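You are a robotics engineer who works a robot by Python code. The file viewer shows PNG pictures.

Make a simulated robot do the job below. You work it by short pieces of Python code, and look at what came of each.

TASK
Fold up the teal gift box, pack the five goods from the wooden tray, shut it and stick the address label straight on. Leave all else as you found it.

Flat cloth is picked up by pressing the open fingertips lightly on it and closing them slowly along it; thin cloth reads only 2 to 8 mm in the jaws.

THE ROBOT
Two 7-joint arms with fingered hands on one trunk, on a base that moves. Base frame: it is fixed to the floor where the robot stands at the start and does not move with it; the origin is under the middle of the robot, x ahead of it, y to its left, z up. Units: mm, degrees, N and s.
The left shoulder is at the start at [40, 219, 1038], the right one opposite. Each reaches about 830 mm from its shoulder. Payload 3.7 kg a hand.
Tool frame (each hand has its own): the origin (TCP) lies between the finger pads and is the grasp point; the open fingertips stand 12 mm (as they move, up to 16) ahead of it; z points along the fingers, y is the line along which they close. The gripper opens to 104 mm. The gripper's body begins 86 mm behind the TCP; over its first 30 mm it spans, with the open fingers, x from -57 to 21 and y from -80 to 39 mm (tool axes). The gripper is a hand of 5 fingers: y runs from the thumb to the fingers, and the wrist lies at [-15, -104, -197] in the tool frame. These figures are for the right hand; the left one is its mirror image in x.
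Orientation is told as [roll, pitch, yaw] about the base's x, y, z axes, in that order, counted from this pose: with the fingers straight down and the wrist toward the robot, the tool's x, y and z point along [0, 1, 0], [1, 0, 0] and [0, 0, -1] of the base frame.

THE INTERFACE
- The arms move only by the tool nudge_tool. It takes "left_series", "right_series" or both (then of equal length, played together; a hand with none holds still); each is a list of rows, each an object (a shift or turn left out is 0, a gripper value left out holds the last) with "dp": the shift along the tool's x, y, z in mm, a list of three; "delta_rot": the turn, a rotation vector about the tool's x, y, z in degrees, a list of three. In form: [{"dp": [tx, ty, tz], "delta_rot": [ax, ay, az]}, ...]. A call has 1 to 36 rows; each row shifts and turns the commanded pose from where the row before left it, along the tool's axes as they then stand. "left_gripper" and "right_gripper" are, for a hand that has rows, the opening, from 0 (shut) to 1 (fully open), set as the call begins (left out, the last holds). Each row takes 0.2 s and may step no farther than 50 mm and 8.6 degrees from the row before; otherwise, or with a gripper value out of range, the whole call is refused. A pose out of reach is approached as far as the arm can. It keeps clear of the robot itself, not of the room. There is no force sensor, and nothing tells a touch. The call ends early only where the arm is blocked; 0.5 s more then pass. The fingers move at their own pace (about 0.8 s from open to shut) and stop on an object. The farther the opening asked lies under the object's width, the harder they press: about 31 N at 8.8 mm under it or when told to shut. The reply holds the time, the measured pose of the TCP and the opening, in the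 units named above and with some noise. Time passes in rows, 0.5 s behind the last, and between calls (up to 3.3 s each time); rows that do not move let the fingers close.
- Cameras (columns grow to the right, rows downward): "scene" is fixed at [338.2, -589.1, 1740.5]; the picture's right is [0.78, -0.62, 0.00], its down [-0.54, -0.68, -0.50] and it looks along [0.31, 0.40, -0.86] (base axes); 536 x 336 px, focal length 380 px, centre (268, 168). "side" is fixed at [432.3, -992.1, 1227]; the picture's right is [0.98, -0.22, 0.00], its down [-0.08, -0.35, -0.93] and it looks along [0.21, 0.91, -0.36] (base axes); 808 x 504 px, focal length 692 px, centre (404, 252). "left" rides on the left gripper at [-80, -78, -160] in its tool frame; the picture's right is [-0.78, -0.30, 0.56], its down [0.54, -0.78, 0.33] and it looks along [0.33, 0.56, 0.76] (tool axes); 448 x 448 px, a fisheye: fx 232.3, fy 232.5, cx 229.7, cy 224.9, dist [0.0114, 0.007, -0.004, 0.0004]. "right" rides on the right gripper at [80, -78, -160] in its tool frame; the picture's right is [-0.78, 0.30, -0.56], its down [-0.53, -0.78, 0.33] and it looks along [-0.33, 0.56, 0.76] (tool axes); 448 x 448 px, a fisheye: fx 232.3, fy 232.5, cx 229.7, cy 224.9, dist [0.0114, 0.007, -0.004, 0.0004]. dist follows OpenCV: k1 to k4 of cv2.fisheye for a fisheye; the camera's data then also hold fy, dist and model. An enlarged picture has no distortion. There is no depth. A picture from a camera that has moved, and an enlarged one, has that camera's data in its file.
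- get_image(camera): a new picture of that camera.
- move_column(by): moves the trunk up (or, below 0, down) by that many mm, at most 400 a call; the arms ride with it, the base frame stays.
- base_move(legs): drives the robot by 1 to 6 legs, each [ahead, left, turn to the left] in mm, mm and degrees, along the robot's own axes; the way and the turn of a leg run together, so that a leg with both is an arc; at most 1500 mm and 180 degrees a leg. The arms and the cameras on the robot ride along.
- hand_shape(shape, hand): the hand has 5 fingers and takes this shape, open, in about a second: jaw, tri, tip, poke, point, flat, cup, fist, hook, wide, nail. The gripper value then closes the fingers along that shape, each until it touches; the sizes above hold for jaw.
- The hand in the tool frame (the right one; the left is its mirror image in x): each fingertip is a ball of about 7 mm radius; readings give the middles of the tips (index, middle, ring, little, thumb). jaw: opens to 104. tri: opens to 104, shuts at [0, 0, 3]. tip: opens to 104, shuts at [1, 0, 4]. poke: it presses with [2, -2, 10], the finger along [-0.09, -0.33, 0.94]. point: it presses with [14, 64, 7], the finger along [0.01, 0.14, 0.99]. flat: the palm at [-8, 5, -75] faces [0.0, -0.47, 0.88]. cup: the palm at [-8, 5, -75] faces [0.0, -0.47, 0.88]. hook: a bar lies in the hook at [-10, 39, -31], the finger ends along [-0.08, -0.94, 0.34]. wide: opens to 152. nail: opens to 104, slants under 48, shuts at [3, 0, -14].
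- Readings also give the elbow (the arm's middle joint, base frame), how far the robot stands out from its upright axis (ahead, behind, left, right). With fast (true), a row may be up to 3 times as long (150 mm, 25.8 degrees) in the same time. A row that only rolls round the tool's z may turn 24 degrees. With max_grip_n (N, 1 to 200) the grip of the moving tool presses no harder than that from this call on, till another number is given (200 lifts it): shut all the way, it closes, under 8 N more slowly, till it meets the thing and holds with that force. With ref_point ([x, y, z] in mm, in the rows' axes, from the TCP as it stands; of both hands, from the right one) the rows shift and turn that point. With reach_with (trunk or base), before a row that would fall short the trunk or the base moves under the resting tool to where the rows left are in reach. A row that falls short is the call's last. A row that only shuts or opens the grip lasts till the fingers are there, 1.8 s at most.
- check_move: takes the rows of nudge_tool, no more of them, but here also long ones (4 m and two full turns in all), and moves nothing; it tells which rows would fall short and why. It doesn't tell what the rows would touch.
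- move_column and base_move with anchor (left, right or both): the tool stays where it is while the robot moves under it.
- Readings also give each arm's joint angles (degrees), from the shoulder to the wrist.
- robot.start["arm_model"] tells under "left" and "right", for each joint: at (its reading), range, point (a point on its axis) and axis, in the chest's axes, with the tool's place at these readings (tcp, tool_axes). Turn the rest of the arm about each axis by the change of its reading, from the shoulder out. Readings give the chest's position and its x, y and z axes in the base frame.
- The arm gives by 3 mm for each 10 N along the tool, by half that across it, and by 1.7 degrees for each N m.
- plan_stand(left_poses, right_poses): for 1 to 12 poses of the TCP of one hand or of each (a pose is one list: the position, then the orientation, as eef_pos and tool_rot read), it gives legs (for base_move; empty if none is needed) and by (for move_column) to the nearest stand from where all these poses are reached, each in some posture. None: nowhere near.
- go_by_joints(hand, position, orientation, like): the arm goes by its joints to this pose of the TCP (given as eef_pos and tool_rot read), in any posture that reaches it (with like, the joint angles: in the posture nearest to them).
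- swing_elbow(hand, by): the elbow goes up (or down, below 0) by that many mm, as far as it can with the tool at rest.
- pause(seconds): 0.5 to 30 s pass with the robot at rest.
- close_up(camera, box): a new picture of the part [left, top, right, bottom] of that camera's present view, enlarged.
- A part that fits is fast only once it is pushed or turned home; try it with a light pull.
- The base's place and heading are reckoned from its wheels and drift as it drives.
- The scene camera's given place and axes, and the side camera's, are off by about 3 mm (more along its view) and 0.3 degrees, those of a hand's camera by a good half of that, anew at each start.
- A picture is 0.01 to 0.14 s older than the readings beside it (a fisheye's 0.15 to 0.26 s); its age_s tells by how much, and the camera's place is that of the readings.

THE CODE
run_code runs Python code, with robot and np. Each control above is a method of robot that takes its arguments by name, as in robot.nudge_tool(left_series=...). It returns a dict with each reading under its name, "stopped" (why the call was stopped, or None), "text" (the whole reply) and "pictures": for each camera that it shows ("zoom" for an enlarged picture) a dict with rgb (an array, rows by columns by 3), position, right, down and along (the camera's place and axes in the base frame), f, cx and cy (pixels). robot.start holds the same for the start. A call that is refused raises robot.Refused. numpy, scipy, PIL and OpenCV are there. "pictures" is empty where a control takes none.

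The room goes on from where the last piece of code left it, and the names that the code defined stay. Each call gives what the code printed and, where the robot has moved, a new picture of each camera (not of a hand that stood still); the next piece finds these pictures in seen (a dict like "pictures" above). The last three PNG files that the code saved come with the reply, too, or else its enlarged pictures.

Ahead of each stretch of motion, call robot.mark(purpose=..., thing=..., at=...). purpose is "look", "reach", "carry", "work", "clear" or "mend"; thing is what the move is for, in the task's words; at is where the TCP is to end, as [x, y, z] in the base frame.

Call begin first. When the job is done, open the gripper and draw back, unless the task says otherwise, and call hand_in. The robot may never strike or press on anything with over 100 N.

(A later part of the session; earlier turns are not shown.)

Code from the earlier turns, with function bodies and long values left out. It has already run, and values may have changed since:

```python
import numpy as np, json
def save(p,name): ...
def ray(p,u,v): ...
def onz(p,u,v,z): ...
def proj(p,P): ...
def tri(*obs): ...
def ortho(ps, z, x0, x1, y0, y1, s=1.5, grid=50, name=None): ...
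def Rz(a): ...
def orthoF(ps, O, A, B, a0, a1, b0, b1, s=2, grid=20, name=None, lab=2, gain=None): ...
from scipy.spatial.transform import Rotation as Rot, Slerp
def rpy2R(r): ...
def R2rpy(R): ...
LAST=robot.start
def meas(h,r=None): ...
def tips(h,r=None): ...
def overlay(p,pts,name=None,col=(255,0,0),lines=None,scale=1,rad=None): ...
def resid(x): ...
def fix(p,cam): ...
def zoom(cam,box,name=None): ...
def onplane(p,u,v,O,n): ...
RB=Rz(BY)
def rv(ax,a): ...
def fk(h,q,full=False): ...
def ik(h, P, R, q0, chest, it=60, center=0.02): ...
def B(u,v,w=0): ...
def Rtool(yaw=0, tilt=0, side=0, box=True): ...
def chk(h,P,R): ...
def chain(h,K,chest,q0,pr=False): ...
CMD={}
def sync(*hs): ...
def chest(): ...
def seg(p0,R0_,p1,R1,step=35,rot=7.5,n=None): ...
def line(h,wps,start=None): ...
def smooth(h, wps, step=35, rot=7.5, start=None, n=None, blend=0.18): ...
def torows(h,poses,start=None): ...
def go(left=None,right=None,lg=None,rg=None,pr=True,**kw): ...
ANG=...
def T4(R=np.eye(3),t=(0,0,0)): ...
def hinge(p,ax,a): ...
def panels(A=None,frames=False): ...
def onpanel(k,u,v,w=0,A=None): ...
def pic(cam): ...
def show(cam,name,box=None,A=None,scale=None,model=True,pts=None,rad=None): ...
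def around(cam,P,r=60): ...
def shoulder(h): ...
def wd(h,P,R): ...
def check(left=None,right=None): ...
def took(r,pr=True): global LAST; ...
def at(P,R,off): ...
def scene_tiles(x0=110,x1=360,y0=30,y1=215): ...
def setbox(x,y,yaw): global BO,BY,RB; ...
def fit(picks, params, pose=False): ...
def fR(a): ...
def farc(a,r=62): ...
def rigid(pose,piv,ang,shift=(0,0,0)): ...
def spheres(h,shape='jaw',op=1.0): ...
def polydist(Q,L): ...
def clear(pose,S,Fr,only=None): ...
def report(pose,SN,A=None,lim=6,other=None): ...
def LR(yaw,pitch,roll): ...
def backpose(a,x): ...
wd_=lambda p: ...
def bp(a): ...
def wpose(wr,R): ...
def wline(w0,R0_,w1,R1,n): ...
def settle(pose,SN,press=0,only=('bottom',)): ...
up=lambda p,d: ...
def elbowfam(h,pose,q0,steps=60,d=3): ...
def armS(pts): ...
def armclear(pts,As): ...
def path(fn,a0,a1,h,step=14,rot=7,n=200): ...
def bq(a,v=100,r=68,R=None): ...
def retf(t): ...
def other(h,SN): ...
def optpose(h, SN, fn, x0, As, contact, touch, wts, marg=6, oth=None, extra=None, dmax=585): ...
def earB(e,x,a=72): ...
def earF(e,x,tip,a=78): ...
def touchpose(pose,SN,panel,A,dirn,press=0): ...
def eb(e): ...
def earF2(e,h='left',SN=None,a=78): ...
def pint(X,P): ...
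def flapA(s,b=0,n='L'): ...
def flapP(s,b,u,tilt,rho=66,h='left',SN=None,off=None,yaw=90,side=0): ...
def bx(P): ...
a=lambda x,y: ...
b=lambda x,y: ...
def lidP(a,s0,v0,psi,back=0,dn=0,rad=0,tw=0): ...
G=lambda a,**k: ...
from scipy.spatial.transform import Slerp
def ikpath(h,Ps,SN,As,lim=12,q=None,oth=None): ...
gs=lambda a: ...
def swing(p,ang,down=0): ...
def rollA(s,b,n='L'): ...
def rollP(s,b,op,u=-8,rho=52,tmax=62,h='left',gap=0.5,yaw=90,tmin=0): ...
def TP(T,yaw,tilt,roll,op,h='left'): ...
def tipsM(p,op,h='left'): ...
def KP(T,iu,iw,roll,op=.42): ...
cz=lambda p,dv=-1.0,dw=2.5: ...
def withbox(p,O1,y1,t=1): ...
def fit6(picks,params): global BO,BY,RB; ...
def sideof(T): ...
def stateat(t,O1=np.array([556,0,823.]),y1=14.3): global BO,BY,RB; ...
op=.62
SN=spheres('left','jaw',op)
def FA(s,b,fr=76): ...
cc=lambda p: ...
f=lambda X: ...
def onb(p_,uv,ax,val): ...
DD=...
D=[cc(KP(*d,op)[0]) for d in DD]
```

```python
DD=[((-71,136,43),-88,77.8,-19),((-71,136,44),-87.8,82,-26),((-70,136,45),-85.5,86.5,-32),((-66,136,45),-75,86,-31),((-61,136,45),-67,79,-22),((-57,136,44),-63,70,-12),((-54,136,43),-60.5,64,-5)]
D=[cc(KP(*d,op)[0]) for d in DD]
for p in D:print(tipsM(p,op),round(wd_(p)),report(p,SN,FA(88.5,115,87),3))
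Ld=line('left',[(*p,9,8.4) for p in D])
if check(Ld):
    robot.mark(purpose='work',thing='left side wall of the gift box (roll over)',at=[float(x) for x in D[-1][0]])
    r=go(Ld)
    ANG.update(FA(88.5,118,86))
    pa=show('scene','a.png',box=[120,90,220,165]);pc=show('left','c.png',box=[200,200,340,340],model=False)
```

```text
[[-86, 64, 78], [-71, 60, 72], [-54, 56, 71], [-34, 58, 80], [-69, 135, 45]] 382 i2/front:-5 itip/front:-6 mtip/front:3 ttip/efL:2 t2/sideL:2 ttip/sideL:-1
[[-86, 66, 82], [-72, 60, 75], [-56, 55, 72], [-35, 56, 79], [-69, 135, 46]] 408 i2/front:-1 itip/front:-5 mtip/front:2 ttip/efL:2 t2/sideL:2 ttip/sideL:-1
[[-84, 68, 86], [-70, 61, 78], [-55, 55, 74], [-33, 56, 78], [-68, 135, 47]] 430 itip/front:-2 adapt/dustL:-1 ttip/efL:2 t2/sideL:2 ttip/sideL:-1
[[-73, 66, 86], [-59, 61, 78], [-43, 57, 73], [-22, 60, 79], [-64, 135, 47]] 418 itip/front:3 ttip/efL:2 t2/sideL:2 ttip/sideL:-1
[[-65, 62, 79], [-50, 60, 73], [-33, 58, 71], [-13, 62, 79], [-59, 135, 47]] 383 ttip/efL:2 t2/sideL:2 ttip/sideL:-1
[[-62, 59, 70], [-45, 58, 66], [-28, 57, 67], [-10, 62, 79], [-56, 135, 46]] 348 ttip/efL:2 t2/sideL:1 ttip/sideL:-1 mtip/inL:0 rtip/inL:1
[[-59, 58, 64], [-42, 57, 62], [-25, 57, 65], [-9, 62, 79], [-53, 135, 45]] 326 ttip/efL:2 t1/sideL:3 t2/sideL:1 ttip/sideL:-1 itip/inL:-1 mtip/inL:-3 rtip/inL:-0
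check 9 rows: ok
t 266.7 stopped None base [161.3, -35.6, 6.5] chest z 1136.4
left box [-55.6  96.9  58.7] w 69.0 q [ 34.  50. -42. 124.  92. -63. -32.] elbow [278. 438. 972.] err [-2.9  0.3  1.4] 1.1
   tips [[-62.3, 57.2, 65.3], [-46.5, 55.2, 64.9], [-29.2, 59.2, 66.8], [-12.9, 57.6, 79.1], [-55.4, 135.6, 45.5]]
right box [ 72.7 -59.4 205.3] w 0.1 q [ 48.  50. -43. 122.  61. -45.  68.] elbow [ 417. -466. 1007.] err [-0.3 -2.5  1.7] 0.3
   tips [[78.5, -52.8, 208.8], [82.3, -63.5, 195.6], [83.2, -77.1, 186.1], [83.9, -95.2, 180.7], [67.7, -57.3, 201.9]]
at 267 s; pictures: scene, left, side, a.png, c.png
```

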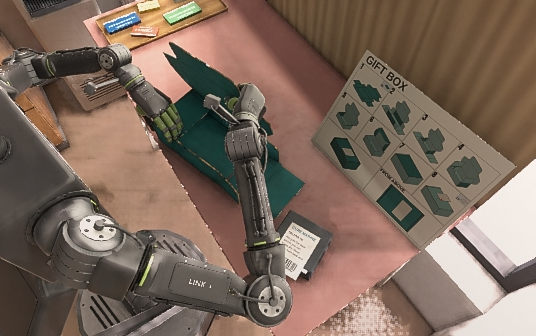

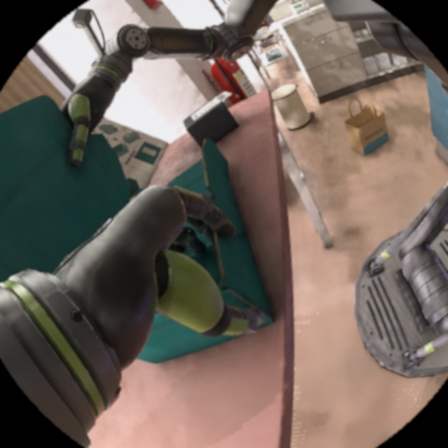

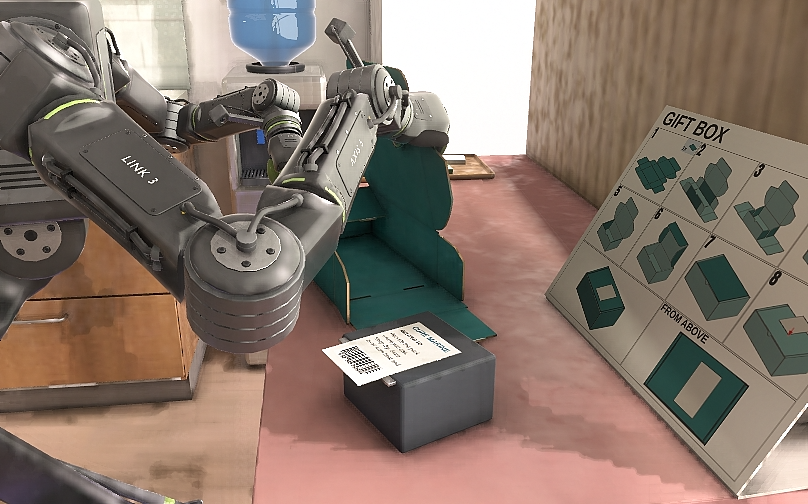

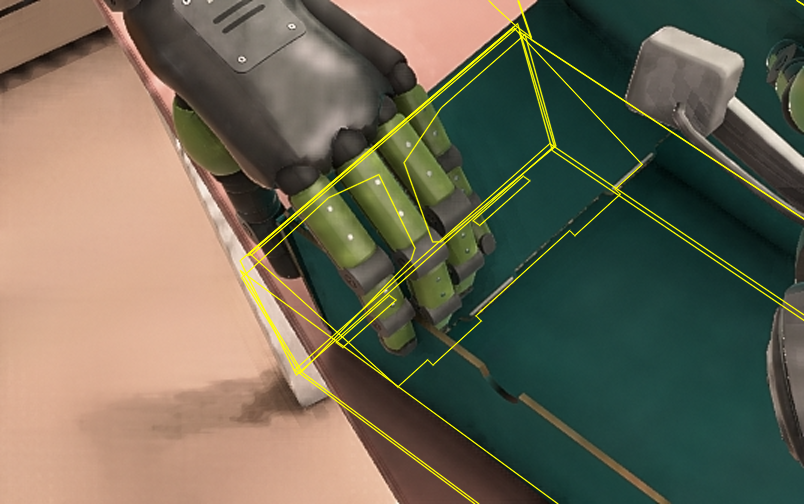

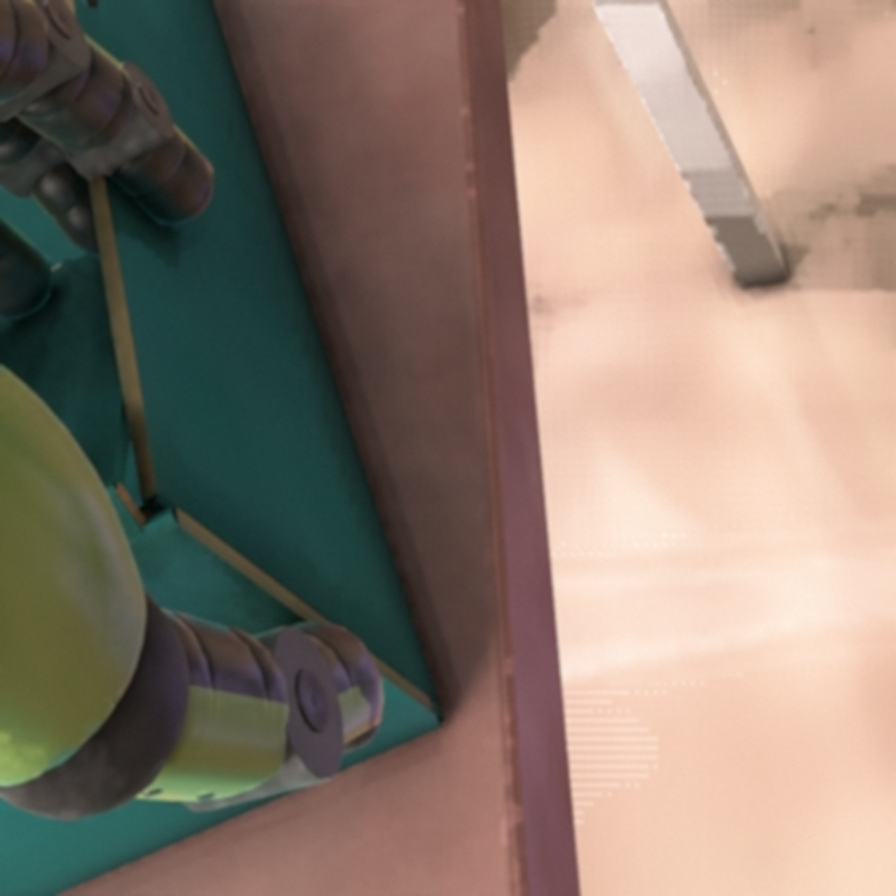

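```python
pa=show('scene','a.png',box=[130,80,230,155],model=False)
pb=show('side','b.png',box=[280,50,540,350],model=False)
pd=show('scene','c.png',box=[180,125,320,220],model=False)
```

```text
at 267 s; pictures: a.png, b.png, c.png
```

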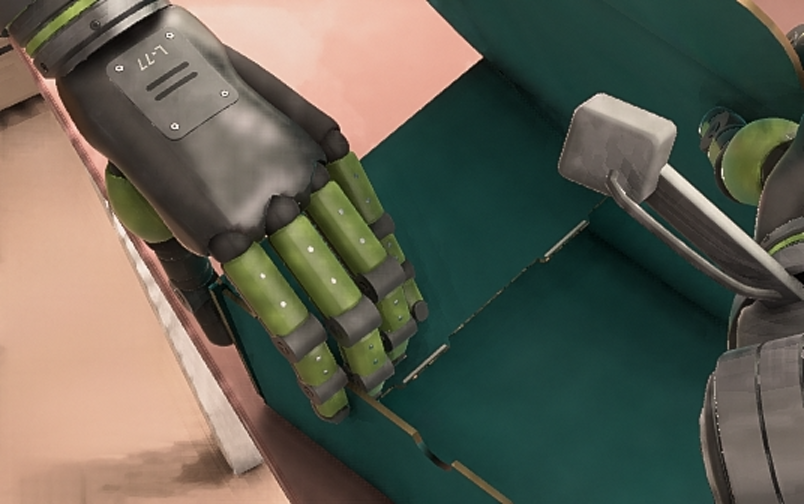

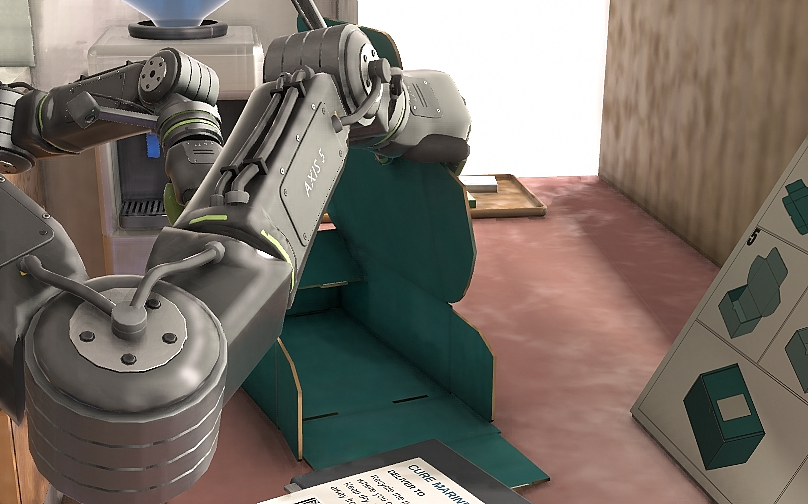

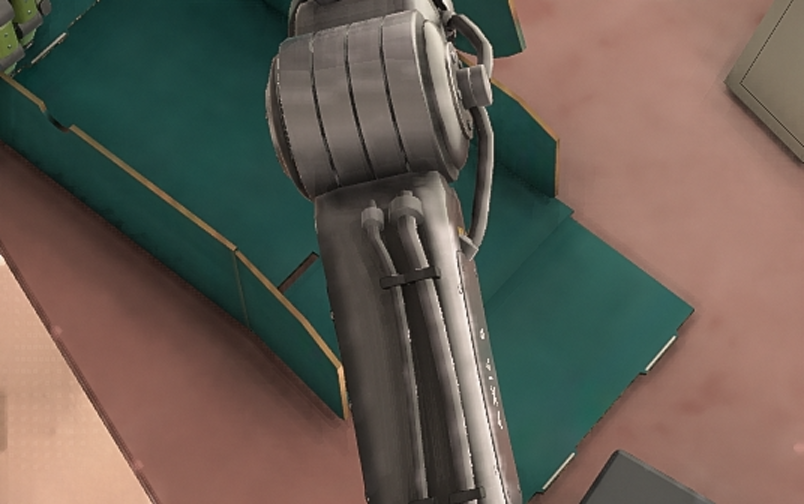

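```python
picks=[(pd,a(316,255),'bottom',(-26,-119.3,0)),(pd,a(693,311),'inR',(73,-292,0)),(pd,a(574,213),'sideR',(80,-206.5,0)),(pd,a(646,372),'inR',(28,-295,0)),
(pa,a(404,383),'inL',(-56,295,-1.5)),(pa,a(449,346),'inL',(-28,295,-1.5)),(pa,a(545,262),'inL',(28,295,-1.5)),(pa,a(590,221),'inL',(56,295,-1.5)),
(pd,a(235,249),'front',(-159,-122.3,-1.5)),(pb,(428,396),'bottom',(58,-119.3,0)),(pb,(393,402),'bottom',(26,-119.3,0)),(pb,(338,413),'bottom',(-26,-119.3,0)),
(pb,(493,356),'ebR',(142,-197,-1.5)),(pb,(476,330),'ebR',(155,-172,-1.5)),(pb,(453,310),'ebR',(158,-122.3,-1.5)),(pb,(448,303),'lid',(162,-114.5,-1.5)),(pb,(475,257),'dustR',(227,-186,-1.5)),(pb,(464,188),'dustR',(282,-186,-1.5)),(pb,(548,478),'inR',(73,-292,0)),(pb,(501,432),'sideR',(80,-206.5,0)),
(pc,b(152,503),'front',(-159,122.3,-1.5)),(pc,b(176,511),'sideL',(-80,206.5,-3)),(pc,b(442,720),'sideL',(-80,125,-3)),(pa,a(265,401),'sideL',(-80,125,-3))]
fit(picks,['sideL','in2L','front','back','lid'],pose=True)
took(LAST)
print(report(meas('left'),SN,None,4))
```

```text
{'sideL': np.float64(87.9), 'in2L': np.float64(65.7), 'front': np.float64(90.8), 'back': np.float64(90.6), 'lid': np.float64(11.5)} [581.7   6.4 823. ] 12.41 res [0.4 1.1 2.2 0.8 1.9 1.1 0.5 0.6 0.6 1.1 0.8 0.8 1.4 3.2 1.7 1.4 1.4 0.5
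 0.7 1.3 2.4 3.  2.1 1.6]
t 266.7 stopped None base [161.3, -35.6, 6.5] chest z 1136.4
left box [-78.6  95.3  58.7] w 69.0 q [ 34.  50. -42. 124.  92. -63. -32.] elbow [278. 438. 972.] err [-2.9  0.3  1.4] 1.1
   tips [[-84.6, 55.6, 65.3], [-68.8, 53.8, 64.9], [-51.6, 58.1, 66.8], [-35.2, 56.7, 79.1], [-79.0, 134.0, 45.5]]
right box [ 52.3 -58.8 205.3] w 0.1 q [ 48.  50. -43. 122.  61. -45.  68.] elbow [ 417. -466. 1007.] err [-0.2 -2.5  1.7] 0.3
   tips [[58.0, -52.1, 208.8], [62.0, -62.7, 195.6], [63.1, -76.3, 186.1], [64.1, -94.5, 180.7], [47.3, -56.7, 201.9]]
i1/front:0 i2/front:-3 itip/front:-2 m2/front:1 mtip/front:1 t2/front:4 ttip/front:1 t2/efL:4 ttip/efL:1 t1/sideL:1 t2/sideL:-1 ttip/sideL:-3 t1/stripL:2 mtip/inL:-4 rtip/inL:-1
at 267 s; pictures: none, as the robot has not moved
```

```python
DD=[((-78,135,46),-85.5,73,-10),((-78,135,47),-85.5,81,-17),((-78,135,48),-85.5,87,-23),((-78,135,48),-85.5,92,-27),((-77,135,48),-75,92,-27),((-75,135.5,48),-64,89,-25)]
D=[cc(KP(*d,op)[0]) for d in DD]
for p in D:print(tipsM(p,op),round(wd_(p)),report(p,SN,{**FA(88.5,108,89),'lid':4},6))
Ld=line('left',[(*p,9,8.4) for p in D])
pr=CMD['right'];Rh=[(pr[0]+RB@[du,0,dz],pr[1]) for du,dz in((6,.9),(12,1.4),(18,1.6))]
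if check(Ld,Rh):
    robot.mark(purpose='mend',thing='left side wall of the gift box (index over the front wall)',at=[float(x) for x in D[-1][0]])
    r=go(Ld,Rh)
    ANG.update(FA(88.5,106,86),lid=3)
    pa=show('scene','a.png',box=[130,80,230,155]);pc=show('left','c.png',box=[190,190,330,330],model=False)
```

```text
[[-84, 59, 73], [-67, 57, 70], [-50, 56, 71], [-33, 62, 84], [-77, 134, 48]] 347 i1/front:4 i2/front:-7 itip/front:-5 m2/front:5 mtip/front:4 t2/front:5 ttip/front:2 t2/efL:4 ttip/efL:2 t1/sideL:4 t2/sideL:0 ttip/sideL:-2 t1/stripL:4 itip/inL:4 m2/inL:4 mtip/inL:-4 r2/inL:4 rtip/inL:-3
[[-84, 62, 81], [-68, 59, 76], [-51, 57, 75], [-32, 63, 85], [-77, 134, 49]] 375 i2/front:-2 itip/front:-5 m2/front:6 mtip/front:3 ttip/front:2 t2/efL:5 ttip/efL:2 t1/sideL:6 t2/sideL:1 ttip/sideL:-2 mtip/inL:1 rtip/inL:1
[[-84, 64, 87], [-69, 60, 80], [-52, 58, 78], [-31, 63, 86], [-76, 134, 50]] 399 i2/front:4 itip/front:-1 mtip/front:3 ttip/front:2 t2/efL:5 ttip/efL:2 t2/sideL:1 ttip/sideL:-2 mtip/inL:5 rtip/inL:4
[[-84, 67, 92], [-69, 62, 85], [-53, 59, 82], [-32, 63, 88], [-76, 134, 50]] 416 itip/front:4 mtip/front:3 ttip/front:2 t2/efL:6 ttip/efL:2 t2/sideL:2 ttip/sideL:-2
[[-74, 67, 92], [-58, 64, 85], [-42, 63, 82], [-21, 70, 88], [-75, 134, 50]] 399 itip/front:5 ttip/front:3 ttip/efL:2 t2/sideL:2 ttip/sideL:-2 rtip/inL:5
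[[-63, 66, 89], [-47, 66, 82], [-30, 68, 79], [-12, 77, 86], [-73, 135, 50]] 374 ttip/front:4 ttip/efL:2 t2/sideL:3 ttip/sideL:-2 ltip/inL:6 mtip/inL:5 rtip/inL:2
check 8 rows: ok
t 269.4 stopped None base [161.3, -35.6, 6.5] chest z 1137.3
left box [-63.8 103.9  67.7] w 64.3 q [ 25.  50. -34. 112. 115. -60. -41.] elbow [252. 437. 955.] err [ 0.6  2.3 -2.9] 0.3
   tips [[-63.7, 67.9, 84.9], [-47.0, 69.0, 78.9], [-30.2, 69.7, 76.4], [-11.7, 74.9, 82.8], [-72.1, 136.5, 47.0]]
right box [ 70.2 -57.2 205.4] w 0.1 q [ 50.  48. -44. 118.  62. -45.  66.] elbow [ 430. -452. 1006.] err [-0.3 -0.9  0.2] 0.1
   tips [[76.8, -50.5, 209.7], [79.9, -61.1, 195.6], [78.2, -74.9, 184.6], [79.3, -92.8, 181.5], [64.4, -54.6, 202.2]]
at 269 s; pictures: scene, right, left, side, a.png, c.png
```

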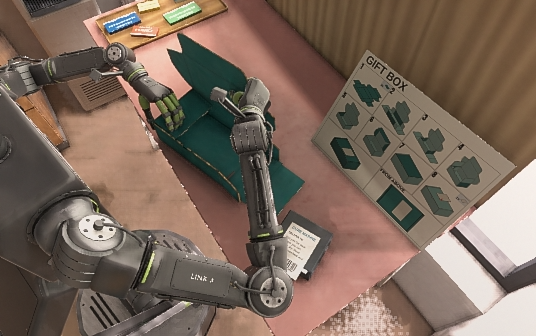

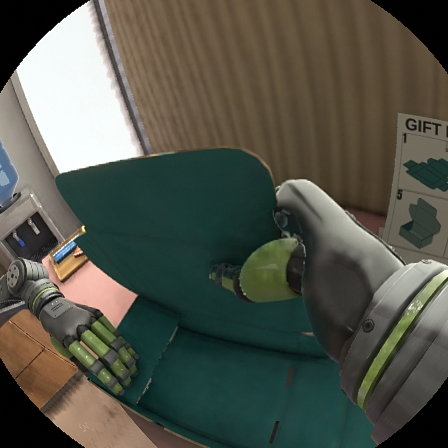

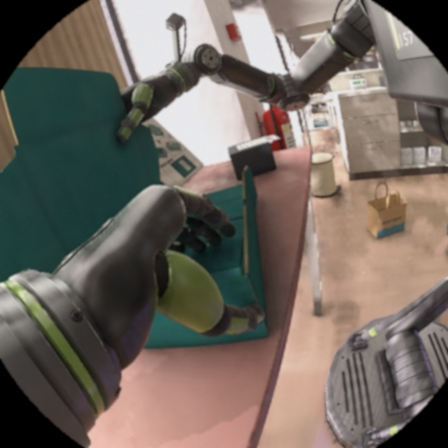

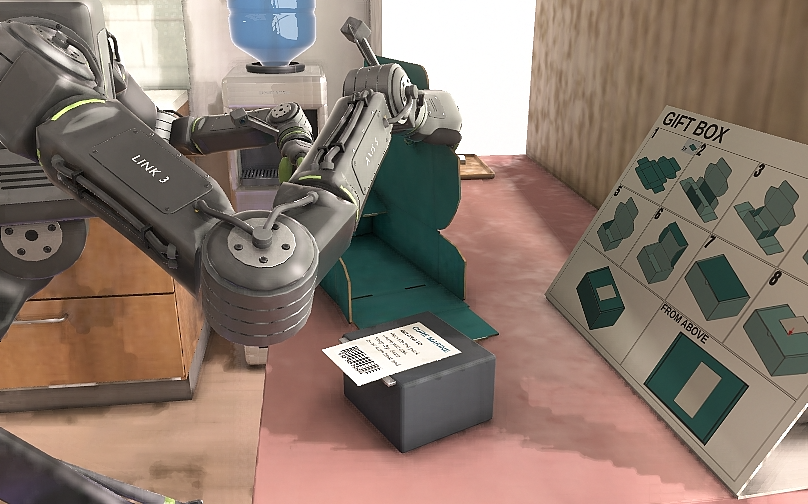

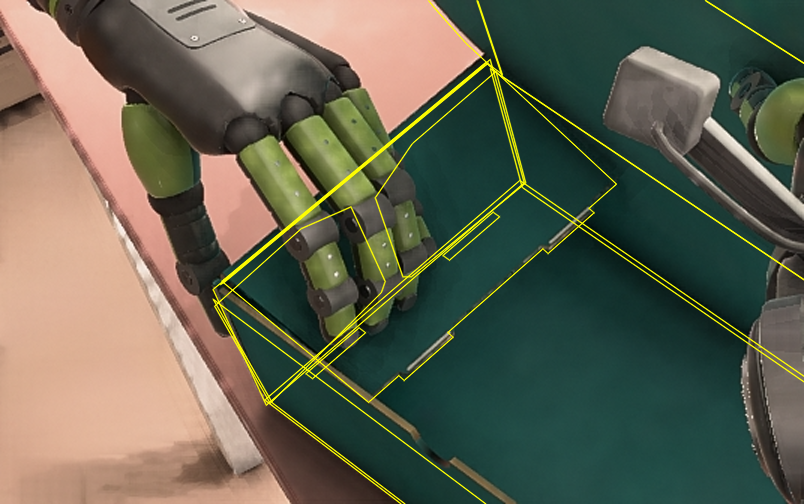

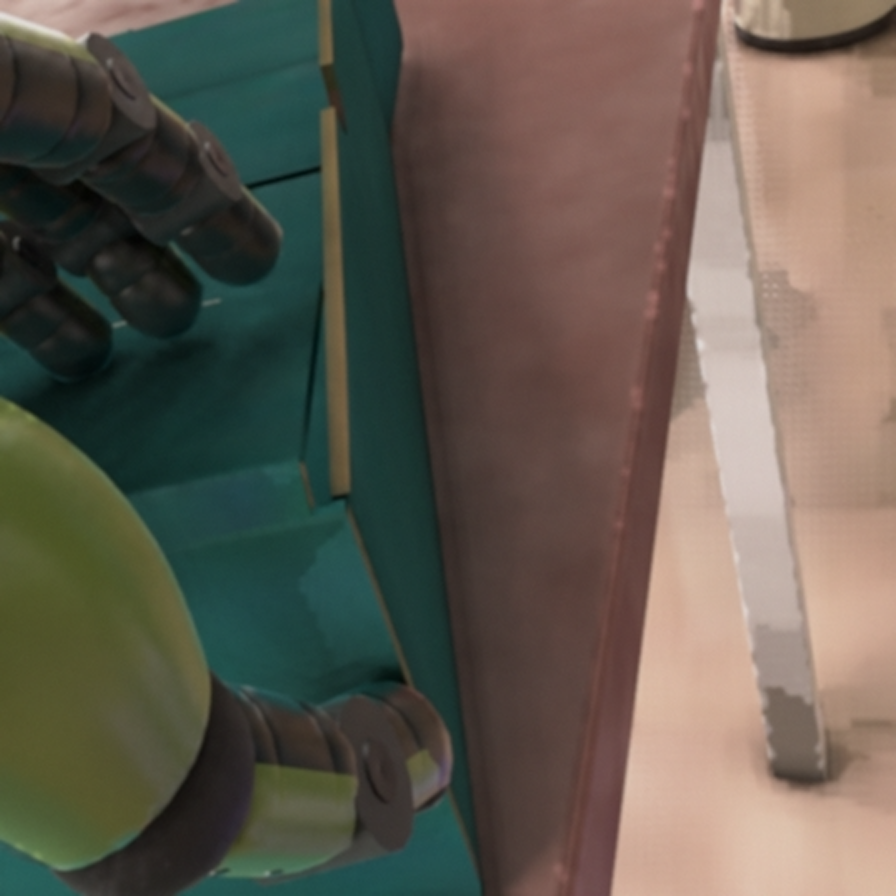

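```python
DD=[((-69,135,48),-61,83,-19),((-62,135,47),-58,76,-12),((-55,135,46),-56,69,-6),((-49,135,45),-54,63,-2)]
D=[cc(KP(*d,op)[0]) for d in DD]
Ld=line('left',[(*p,9,8.4) for p in D])
robot.mark(purpose='work',thing='left side wall of the gift box (roll over)',at=[float(x) for x in D[-1][0]])
r=go([CMD['left']]+Ld,[up(CMD['right'],-1.6)])
ANG.update(FA(88.5,122,89))
pa=show('scene','a.png',box=[130,80,230,155]);pc=show('left','c.png',box=[190,190,330,330],model=False)
```

```text
t 270.9 stopped None base [161.3, -35.5, 6.5] chest z 1137.3
left box [-47.6  95.3  53.7] w 65.6 q [ 38.  49. -44. 120.  89. -64. -31.] elbow [296. 435. 973.] err [-0.4  0.1 -4.3] 0.3
   tips [[-53.4, 55.4, 59.1], [-36.8, 55.8, 58.7], [-19.3, 57.3, 61.1], [-4.3, 56.9, 74.7], [-48.1, 135.1, 41.9]]
right box [ 69.  -57.5 206.2] w 0.1 q [ 50.  48. -44. 118.  62. -45.  66.] elbow [ 430. -453. 1005.] err [-1.5 -1.2  2.6] 0.2
   tips [[75.6, -50.8, 210.5], [78.8, -61.3, 196.5], [77.1, -75.2, 185.4], [78.1, -93.0, 182.3], [63.2, -54.9, 203.0]]
at 271 s; pictures: scene, left, side, a.png, c.png
```

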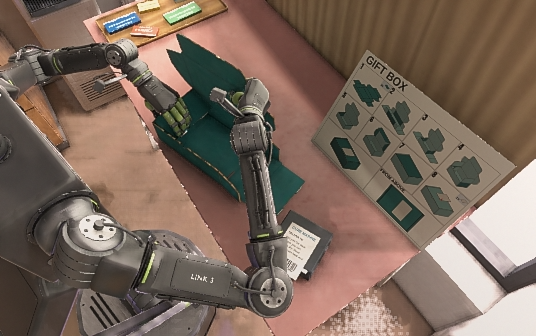

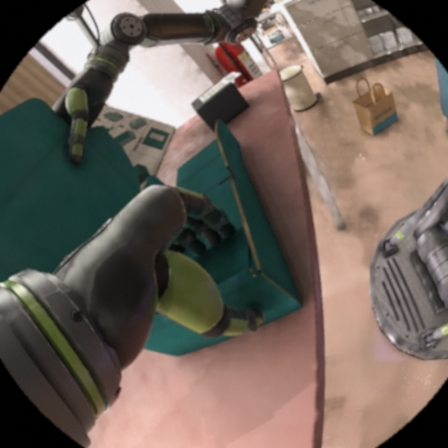

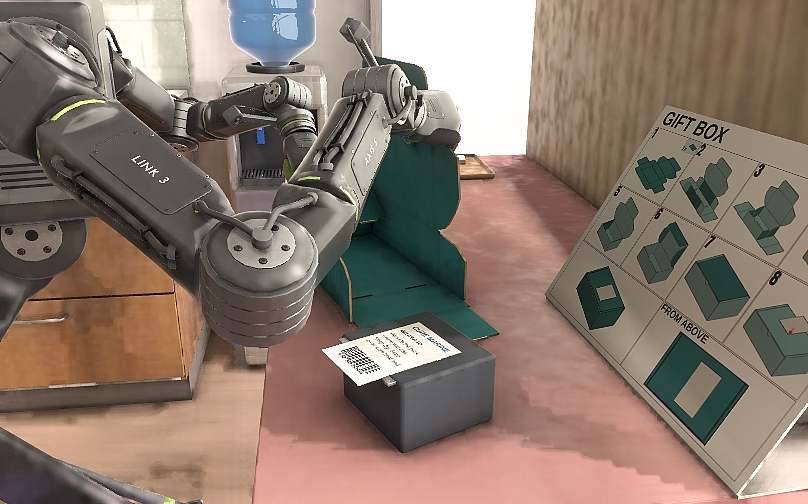

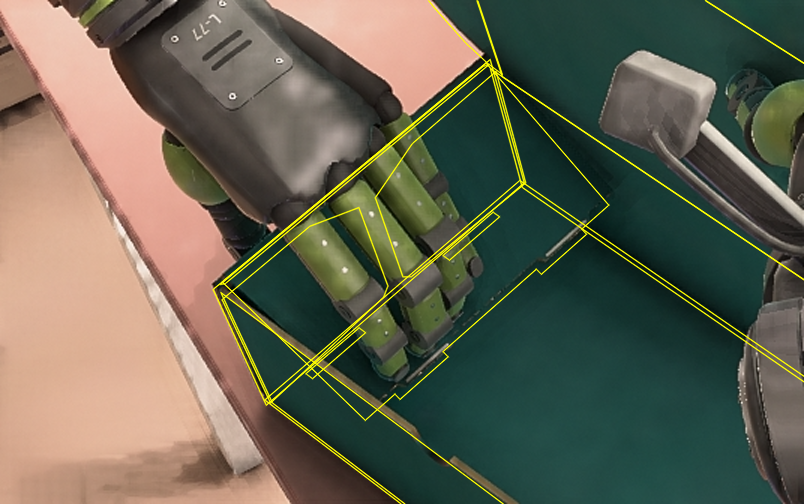

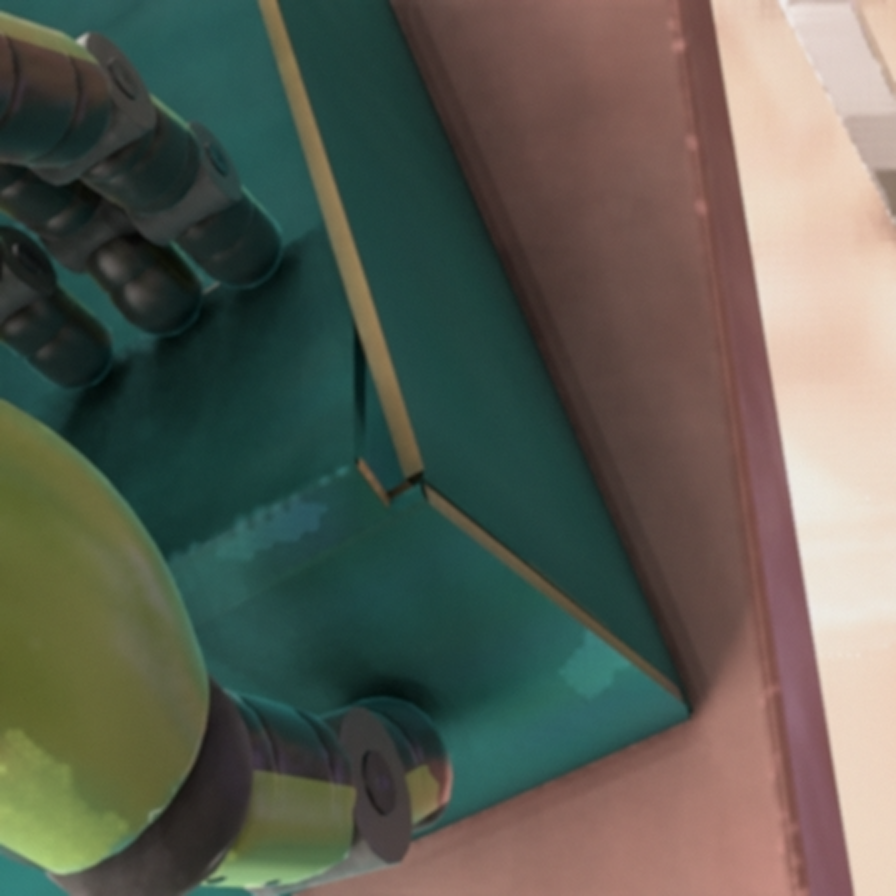

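```python
p1=TP((-48,135,44),-90,4,0,.36);p1=(p1[0]+RB@[0,0,2],p1[1])
print(bx(CMD['left'][0]),bx(p1[0]),tipsM(p1,.36))
Ld=line('left',[(*p1,7,5)])
r=go(Ld,lg=0.36,max_grip_n=7)
ANG.update(FA(89,150,89))
pa=show('scene','a.png',box=[130,80,230,155]);pb=show('right','b.png',box=[60,280,220,440],model=False)
```

```text
[-47.  95.  58.] [-48. 109.  52.] [[-54, 83, 50], [-37, 83, 50], [-21, 82, 54], [-6, 83, 68], [-48, 135, 47]]
t 271.9 stopped None base [161.3, -35.6, 6.5] chest z 1137.3
left box [-47.9 109.7  48.7] w 53.3 q [ 42.  48. -48. 122.  83. -70. -26.] elbow [311. 433. 981.] err [ 0.1  1.  -3.2] 0.2
   tips [[-54.1, 75.8, 47.2], [-36.6, 74.5, 47.3], [-20.4, 77.6, 48.8], [-6.0, 77.8, 62.9], [-48.0, 141.1, 43.4]]
right box [ 70.1 -56.6 205.5] w 0.1 q [ 50.  48. -44. 118.  62. -45.  66.] elbow [ 431. -452. 1005.] err [-0.4 -0.3  1.9] 0.3
   tips [[76.7, -49.9, 209.8], [79.9, -60.4, 195.7], [78.2, -74.3, 184.7], [79.3, -92.1, 181.6], [64.3, -54.0, 202.3]]
at 273 s; pictures: scene, left, side, a.png, b.png
```

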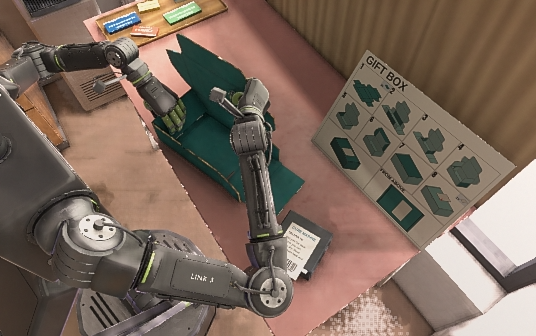

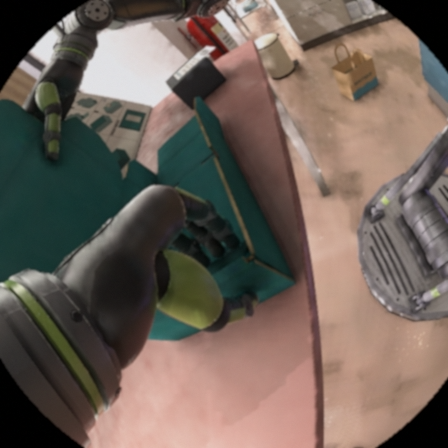

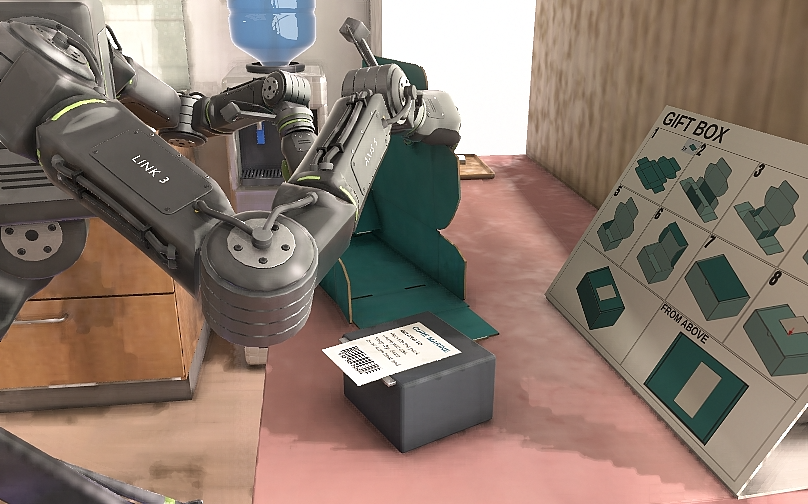

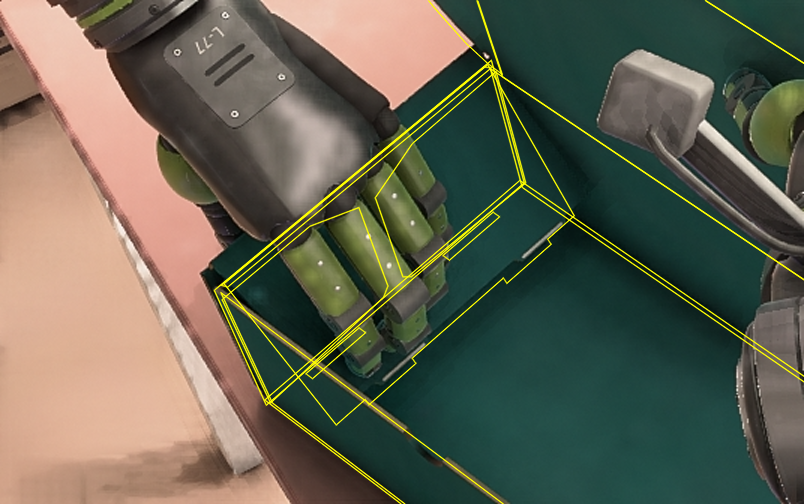

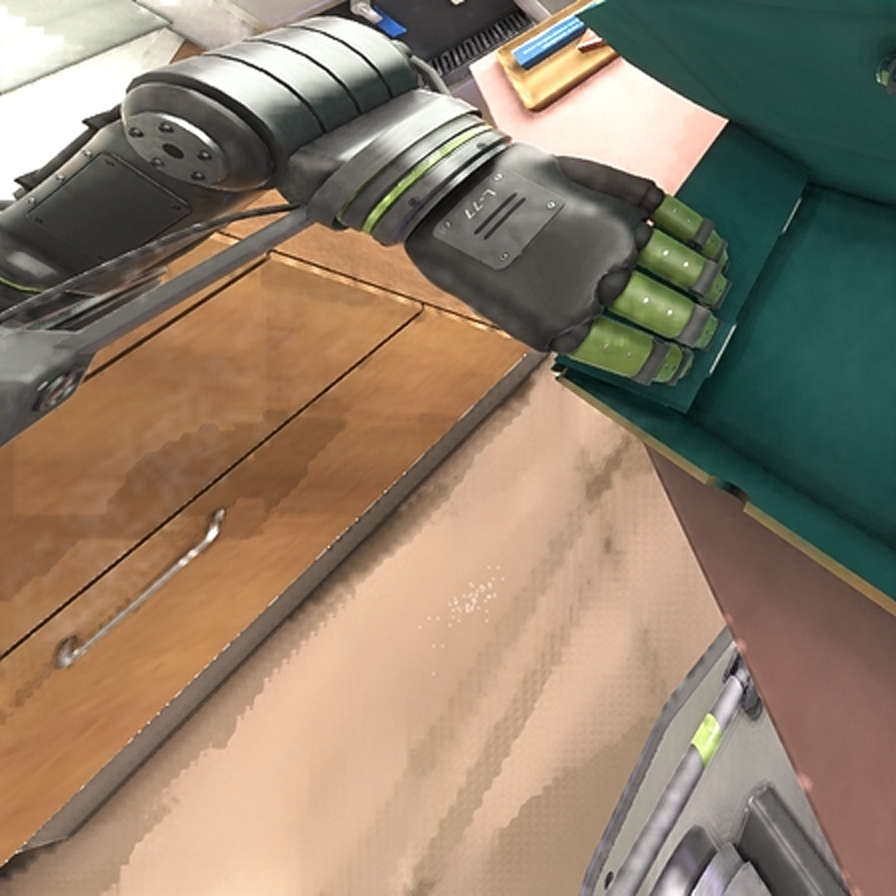

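```python
r=robot.get_image(camera='left');print([k for k in r.keys()]);print(r['text'][:1500])
pa=show('scene','a.png',box=[130,80,230,155]);pc=show('left','c.png',box=[190,190,330,330],model=False)
```

```text
['stopped', 'text', 'taken', 'pictures']
taken
at 273 s; pictures: a.png, c.png
```

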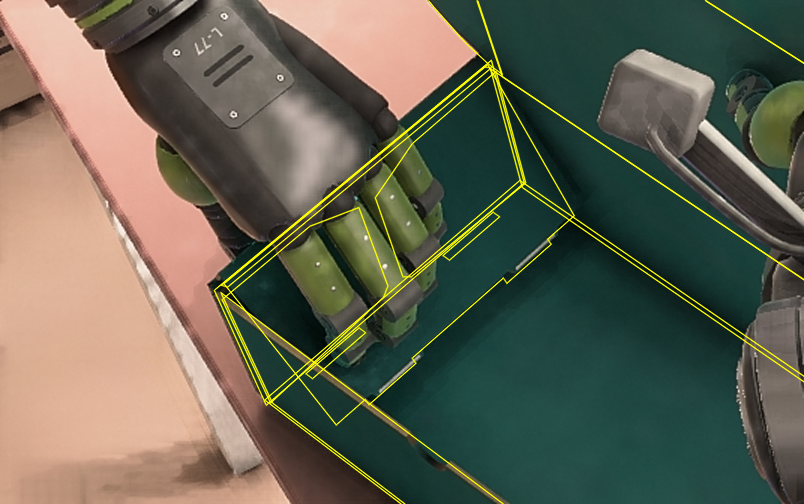

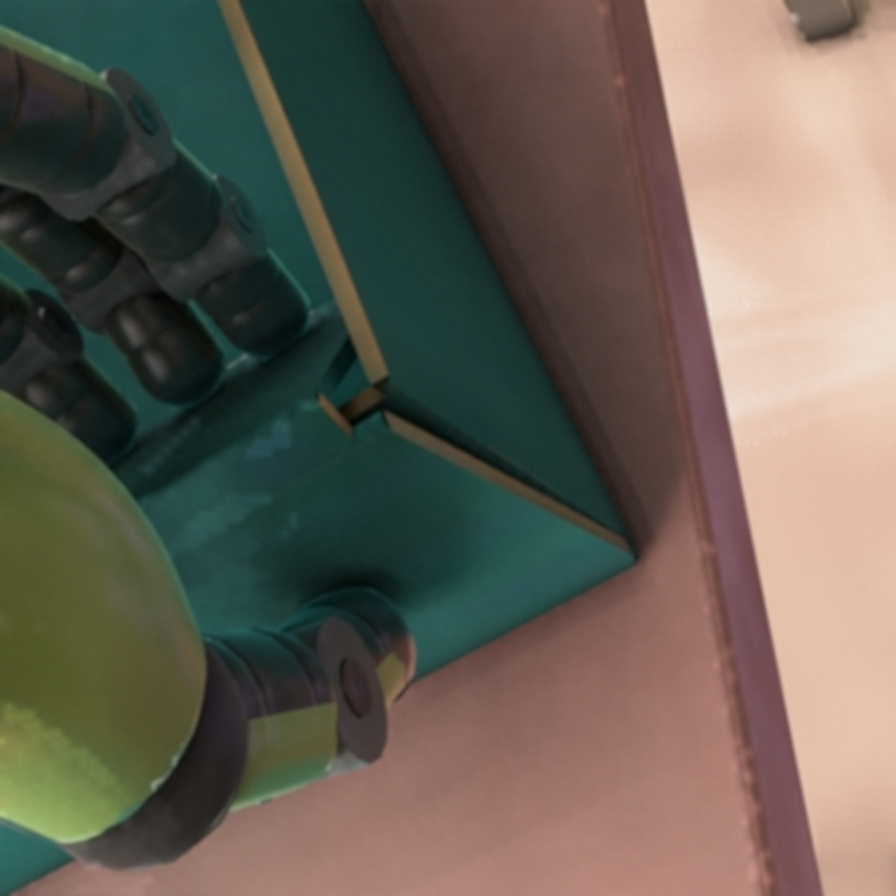

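```python
p2=(B(-48,121,33),Rtool(-90,0))
p0=CMD['left'];sl=Slerp([0,1],Rot.from_matrix([p0[1],p2[1]]))
Ld=[(p0[0]*(1-t)+p2[0]*t,sl(t).as_matrix()) for t in np.linspace(0,1,11)[1:]]
print(report(p2,spheres('left','jaw',.09),FA(90,180,89),4))
r=go(Ld+[p2],lg=0.0,max_grip_n=7)
ANG.update(FA(90,178,89),in1L=80,in2L=98)
pa=show('scene','a.png',box=[130,80,230,155],model=False);pb=show('right','b.png',box=[80,280,220,420],model=False)
```

```text
ttip/efL:0 t2/sideL:4 ttip/sideL:-1 itip/inL:1 ltip/inL:4 mtip/inL:1 rtip/inL:2
t 275.6 stopped None base [161.3, -35.6, 6.5] chest z 1137.3
left box [-48.3 120.   34.4] w 19.9 q [ 42.  48. -49. 121.  81. -72. -26.] elbow [310. 430. 982.] err [-0.3 -1.   1.4] 0.5
   tips [[-54.2, 104.4, 31.3], [-38.5, 103.1, 31.4], [-21.3, 100.4, 34.5], [-6.4, 105.3, 46.7], [-48.4, 134.0, 32.5]]
right box [ 70.1 -57.1 205.4] w 0.1 q [ 50.  48. -44. 118.  62. -45.  66.] elbow [ 431. -452. 1005.] err [-0.4 -0.8  1.8] 0.2
   tips [[76.7, -50.4, 209.6], [77.8, -61.1, 195.7], [78.2, -74.9, 184.7], [79.2, -92.7, 181.6], [64.3, -54.5, 202.2]]
at 276 s; pictures: scene, left, side, a.png, b.png
```

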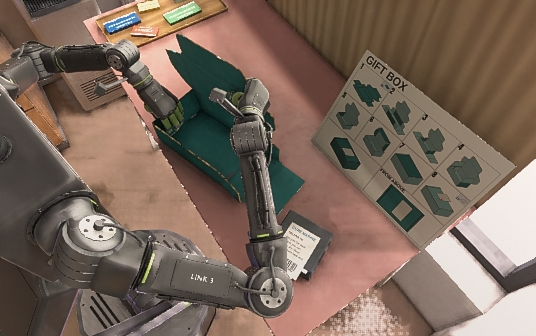

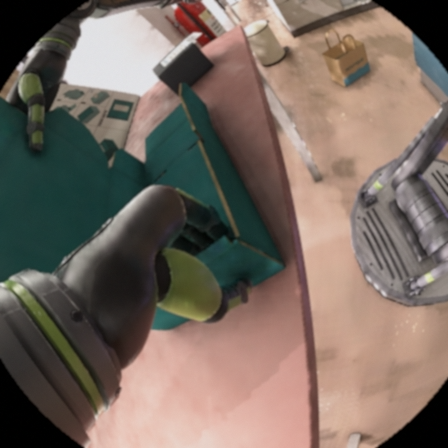

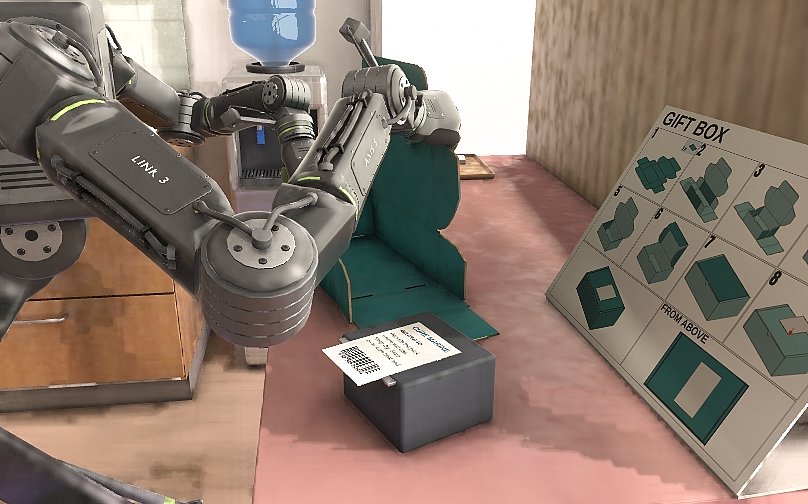

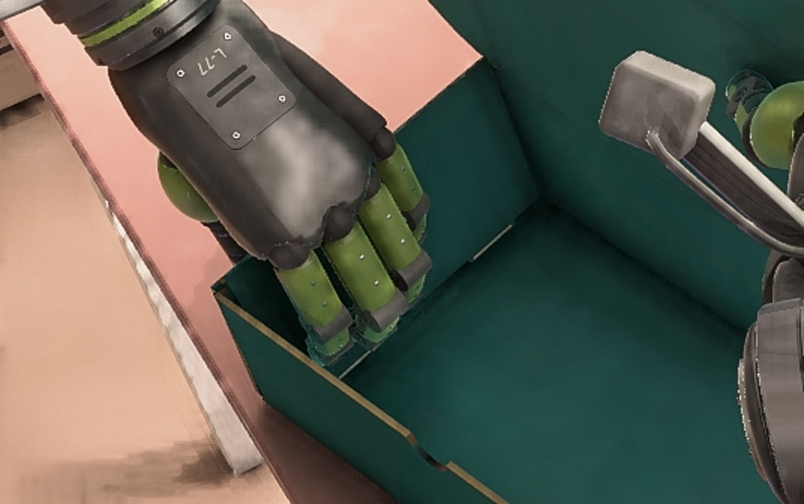

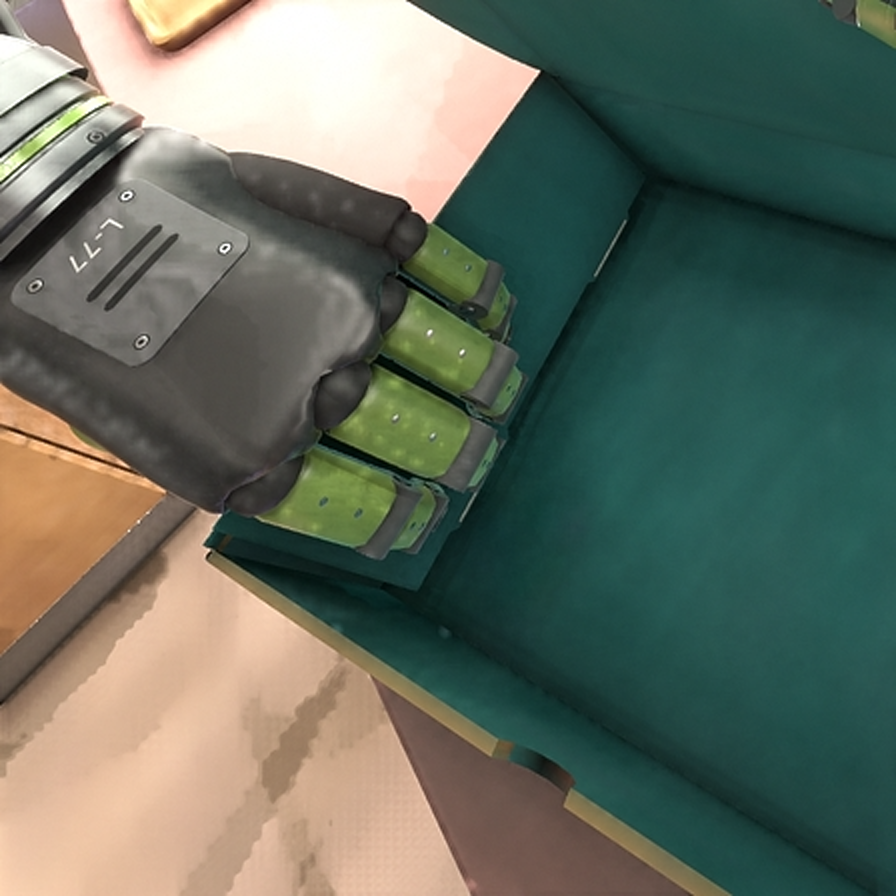

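```python
p3=up(p2,4.5)
r=go([up(p2,2.5),p3],lg=0.0,max_grip_n=7,pr=False)
r=go([p3,p3,p3],lg=0.0,max_grip_n=200)
print(r['text'][:600])
pa=show('scene','a.png',box=[140,90,220,150],model=False);pb=show('right','b.png',box=[90,285,200,410],model=False);pc=show('left','c.png',box=[170,200,300,330],model=False)
```

```text
t 277.2 stopped None base [161.3, -35.5, 6.5] chest z 1137.3
left box [-47.3 122.4  33.3] w 13.1 q [ 42.  49. -49. 122.  81. -72. -26.] elbow [311. 433. 984.] err [ 0.7  1.4 -4.2] 0.3
   tips [[-51.7, 109.2, 30.8], [-36.1, 109.8, 29.8], [-20.8, 109.0, 33.4], [-3.9, 110.3, 45.0], [-46.9, 131.6, 32.3]]
right box [ 70.  -56.9 206.2] w 0.1 q [ 50.  48. -44. 118.  62. -45.  66.] elbow [ 429. -453. 1004.] err [-0.5 -0.6  2.6] 0.2
   tips [[76.5, -50.2, 210.4], [77.6, -60.8, 196.5], [78.0, -74.6, 185.5], [79.7, -92.9, 182.5], [64.1, -54.3, 203.0]]
t: 277.2
left_eef_pos: [509.2, 115.8, 856.3]
left_tool_rot: [0.0, -0.1, -77.9]
left_width: 13.1
left_shape: jaw
left_fingertips: [[-4.3, 13.3, 2.5], [11.3, 12.6, 3.5], [26.6, 13.3, -0.1], [43.5, 11.9, -11.7], [0.4, -9.2, 1.0]]
left_joint angles: [42.3, 48.7, -49.1, 121.5, 81.1, -72.2, -26.4]
left_elbow: [311.1, 433.1, 983.8]
right_eef_pos: [662.3, -34.1, 1029.2]
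right_tool_rot: [52.2, -11.6, 11.8]
right_width: 0.1
right_shape: jaw
right_fingertips: [[6.4, 7.2, 3.6], [-11.1, 5.6, 3.7], [-28.2, 3.9, -0.5], [-42.0, 5.1, -12.9], [0.0, -6.4, 3.2]]
right_joint angles: [49.6, 48.0, -43.6, 118.1, 62.0
at 277 s; pictures: scene, left, side, a.png, b.png, c.png
```

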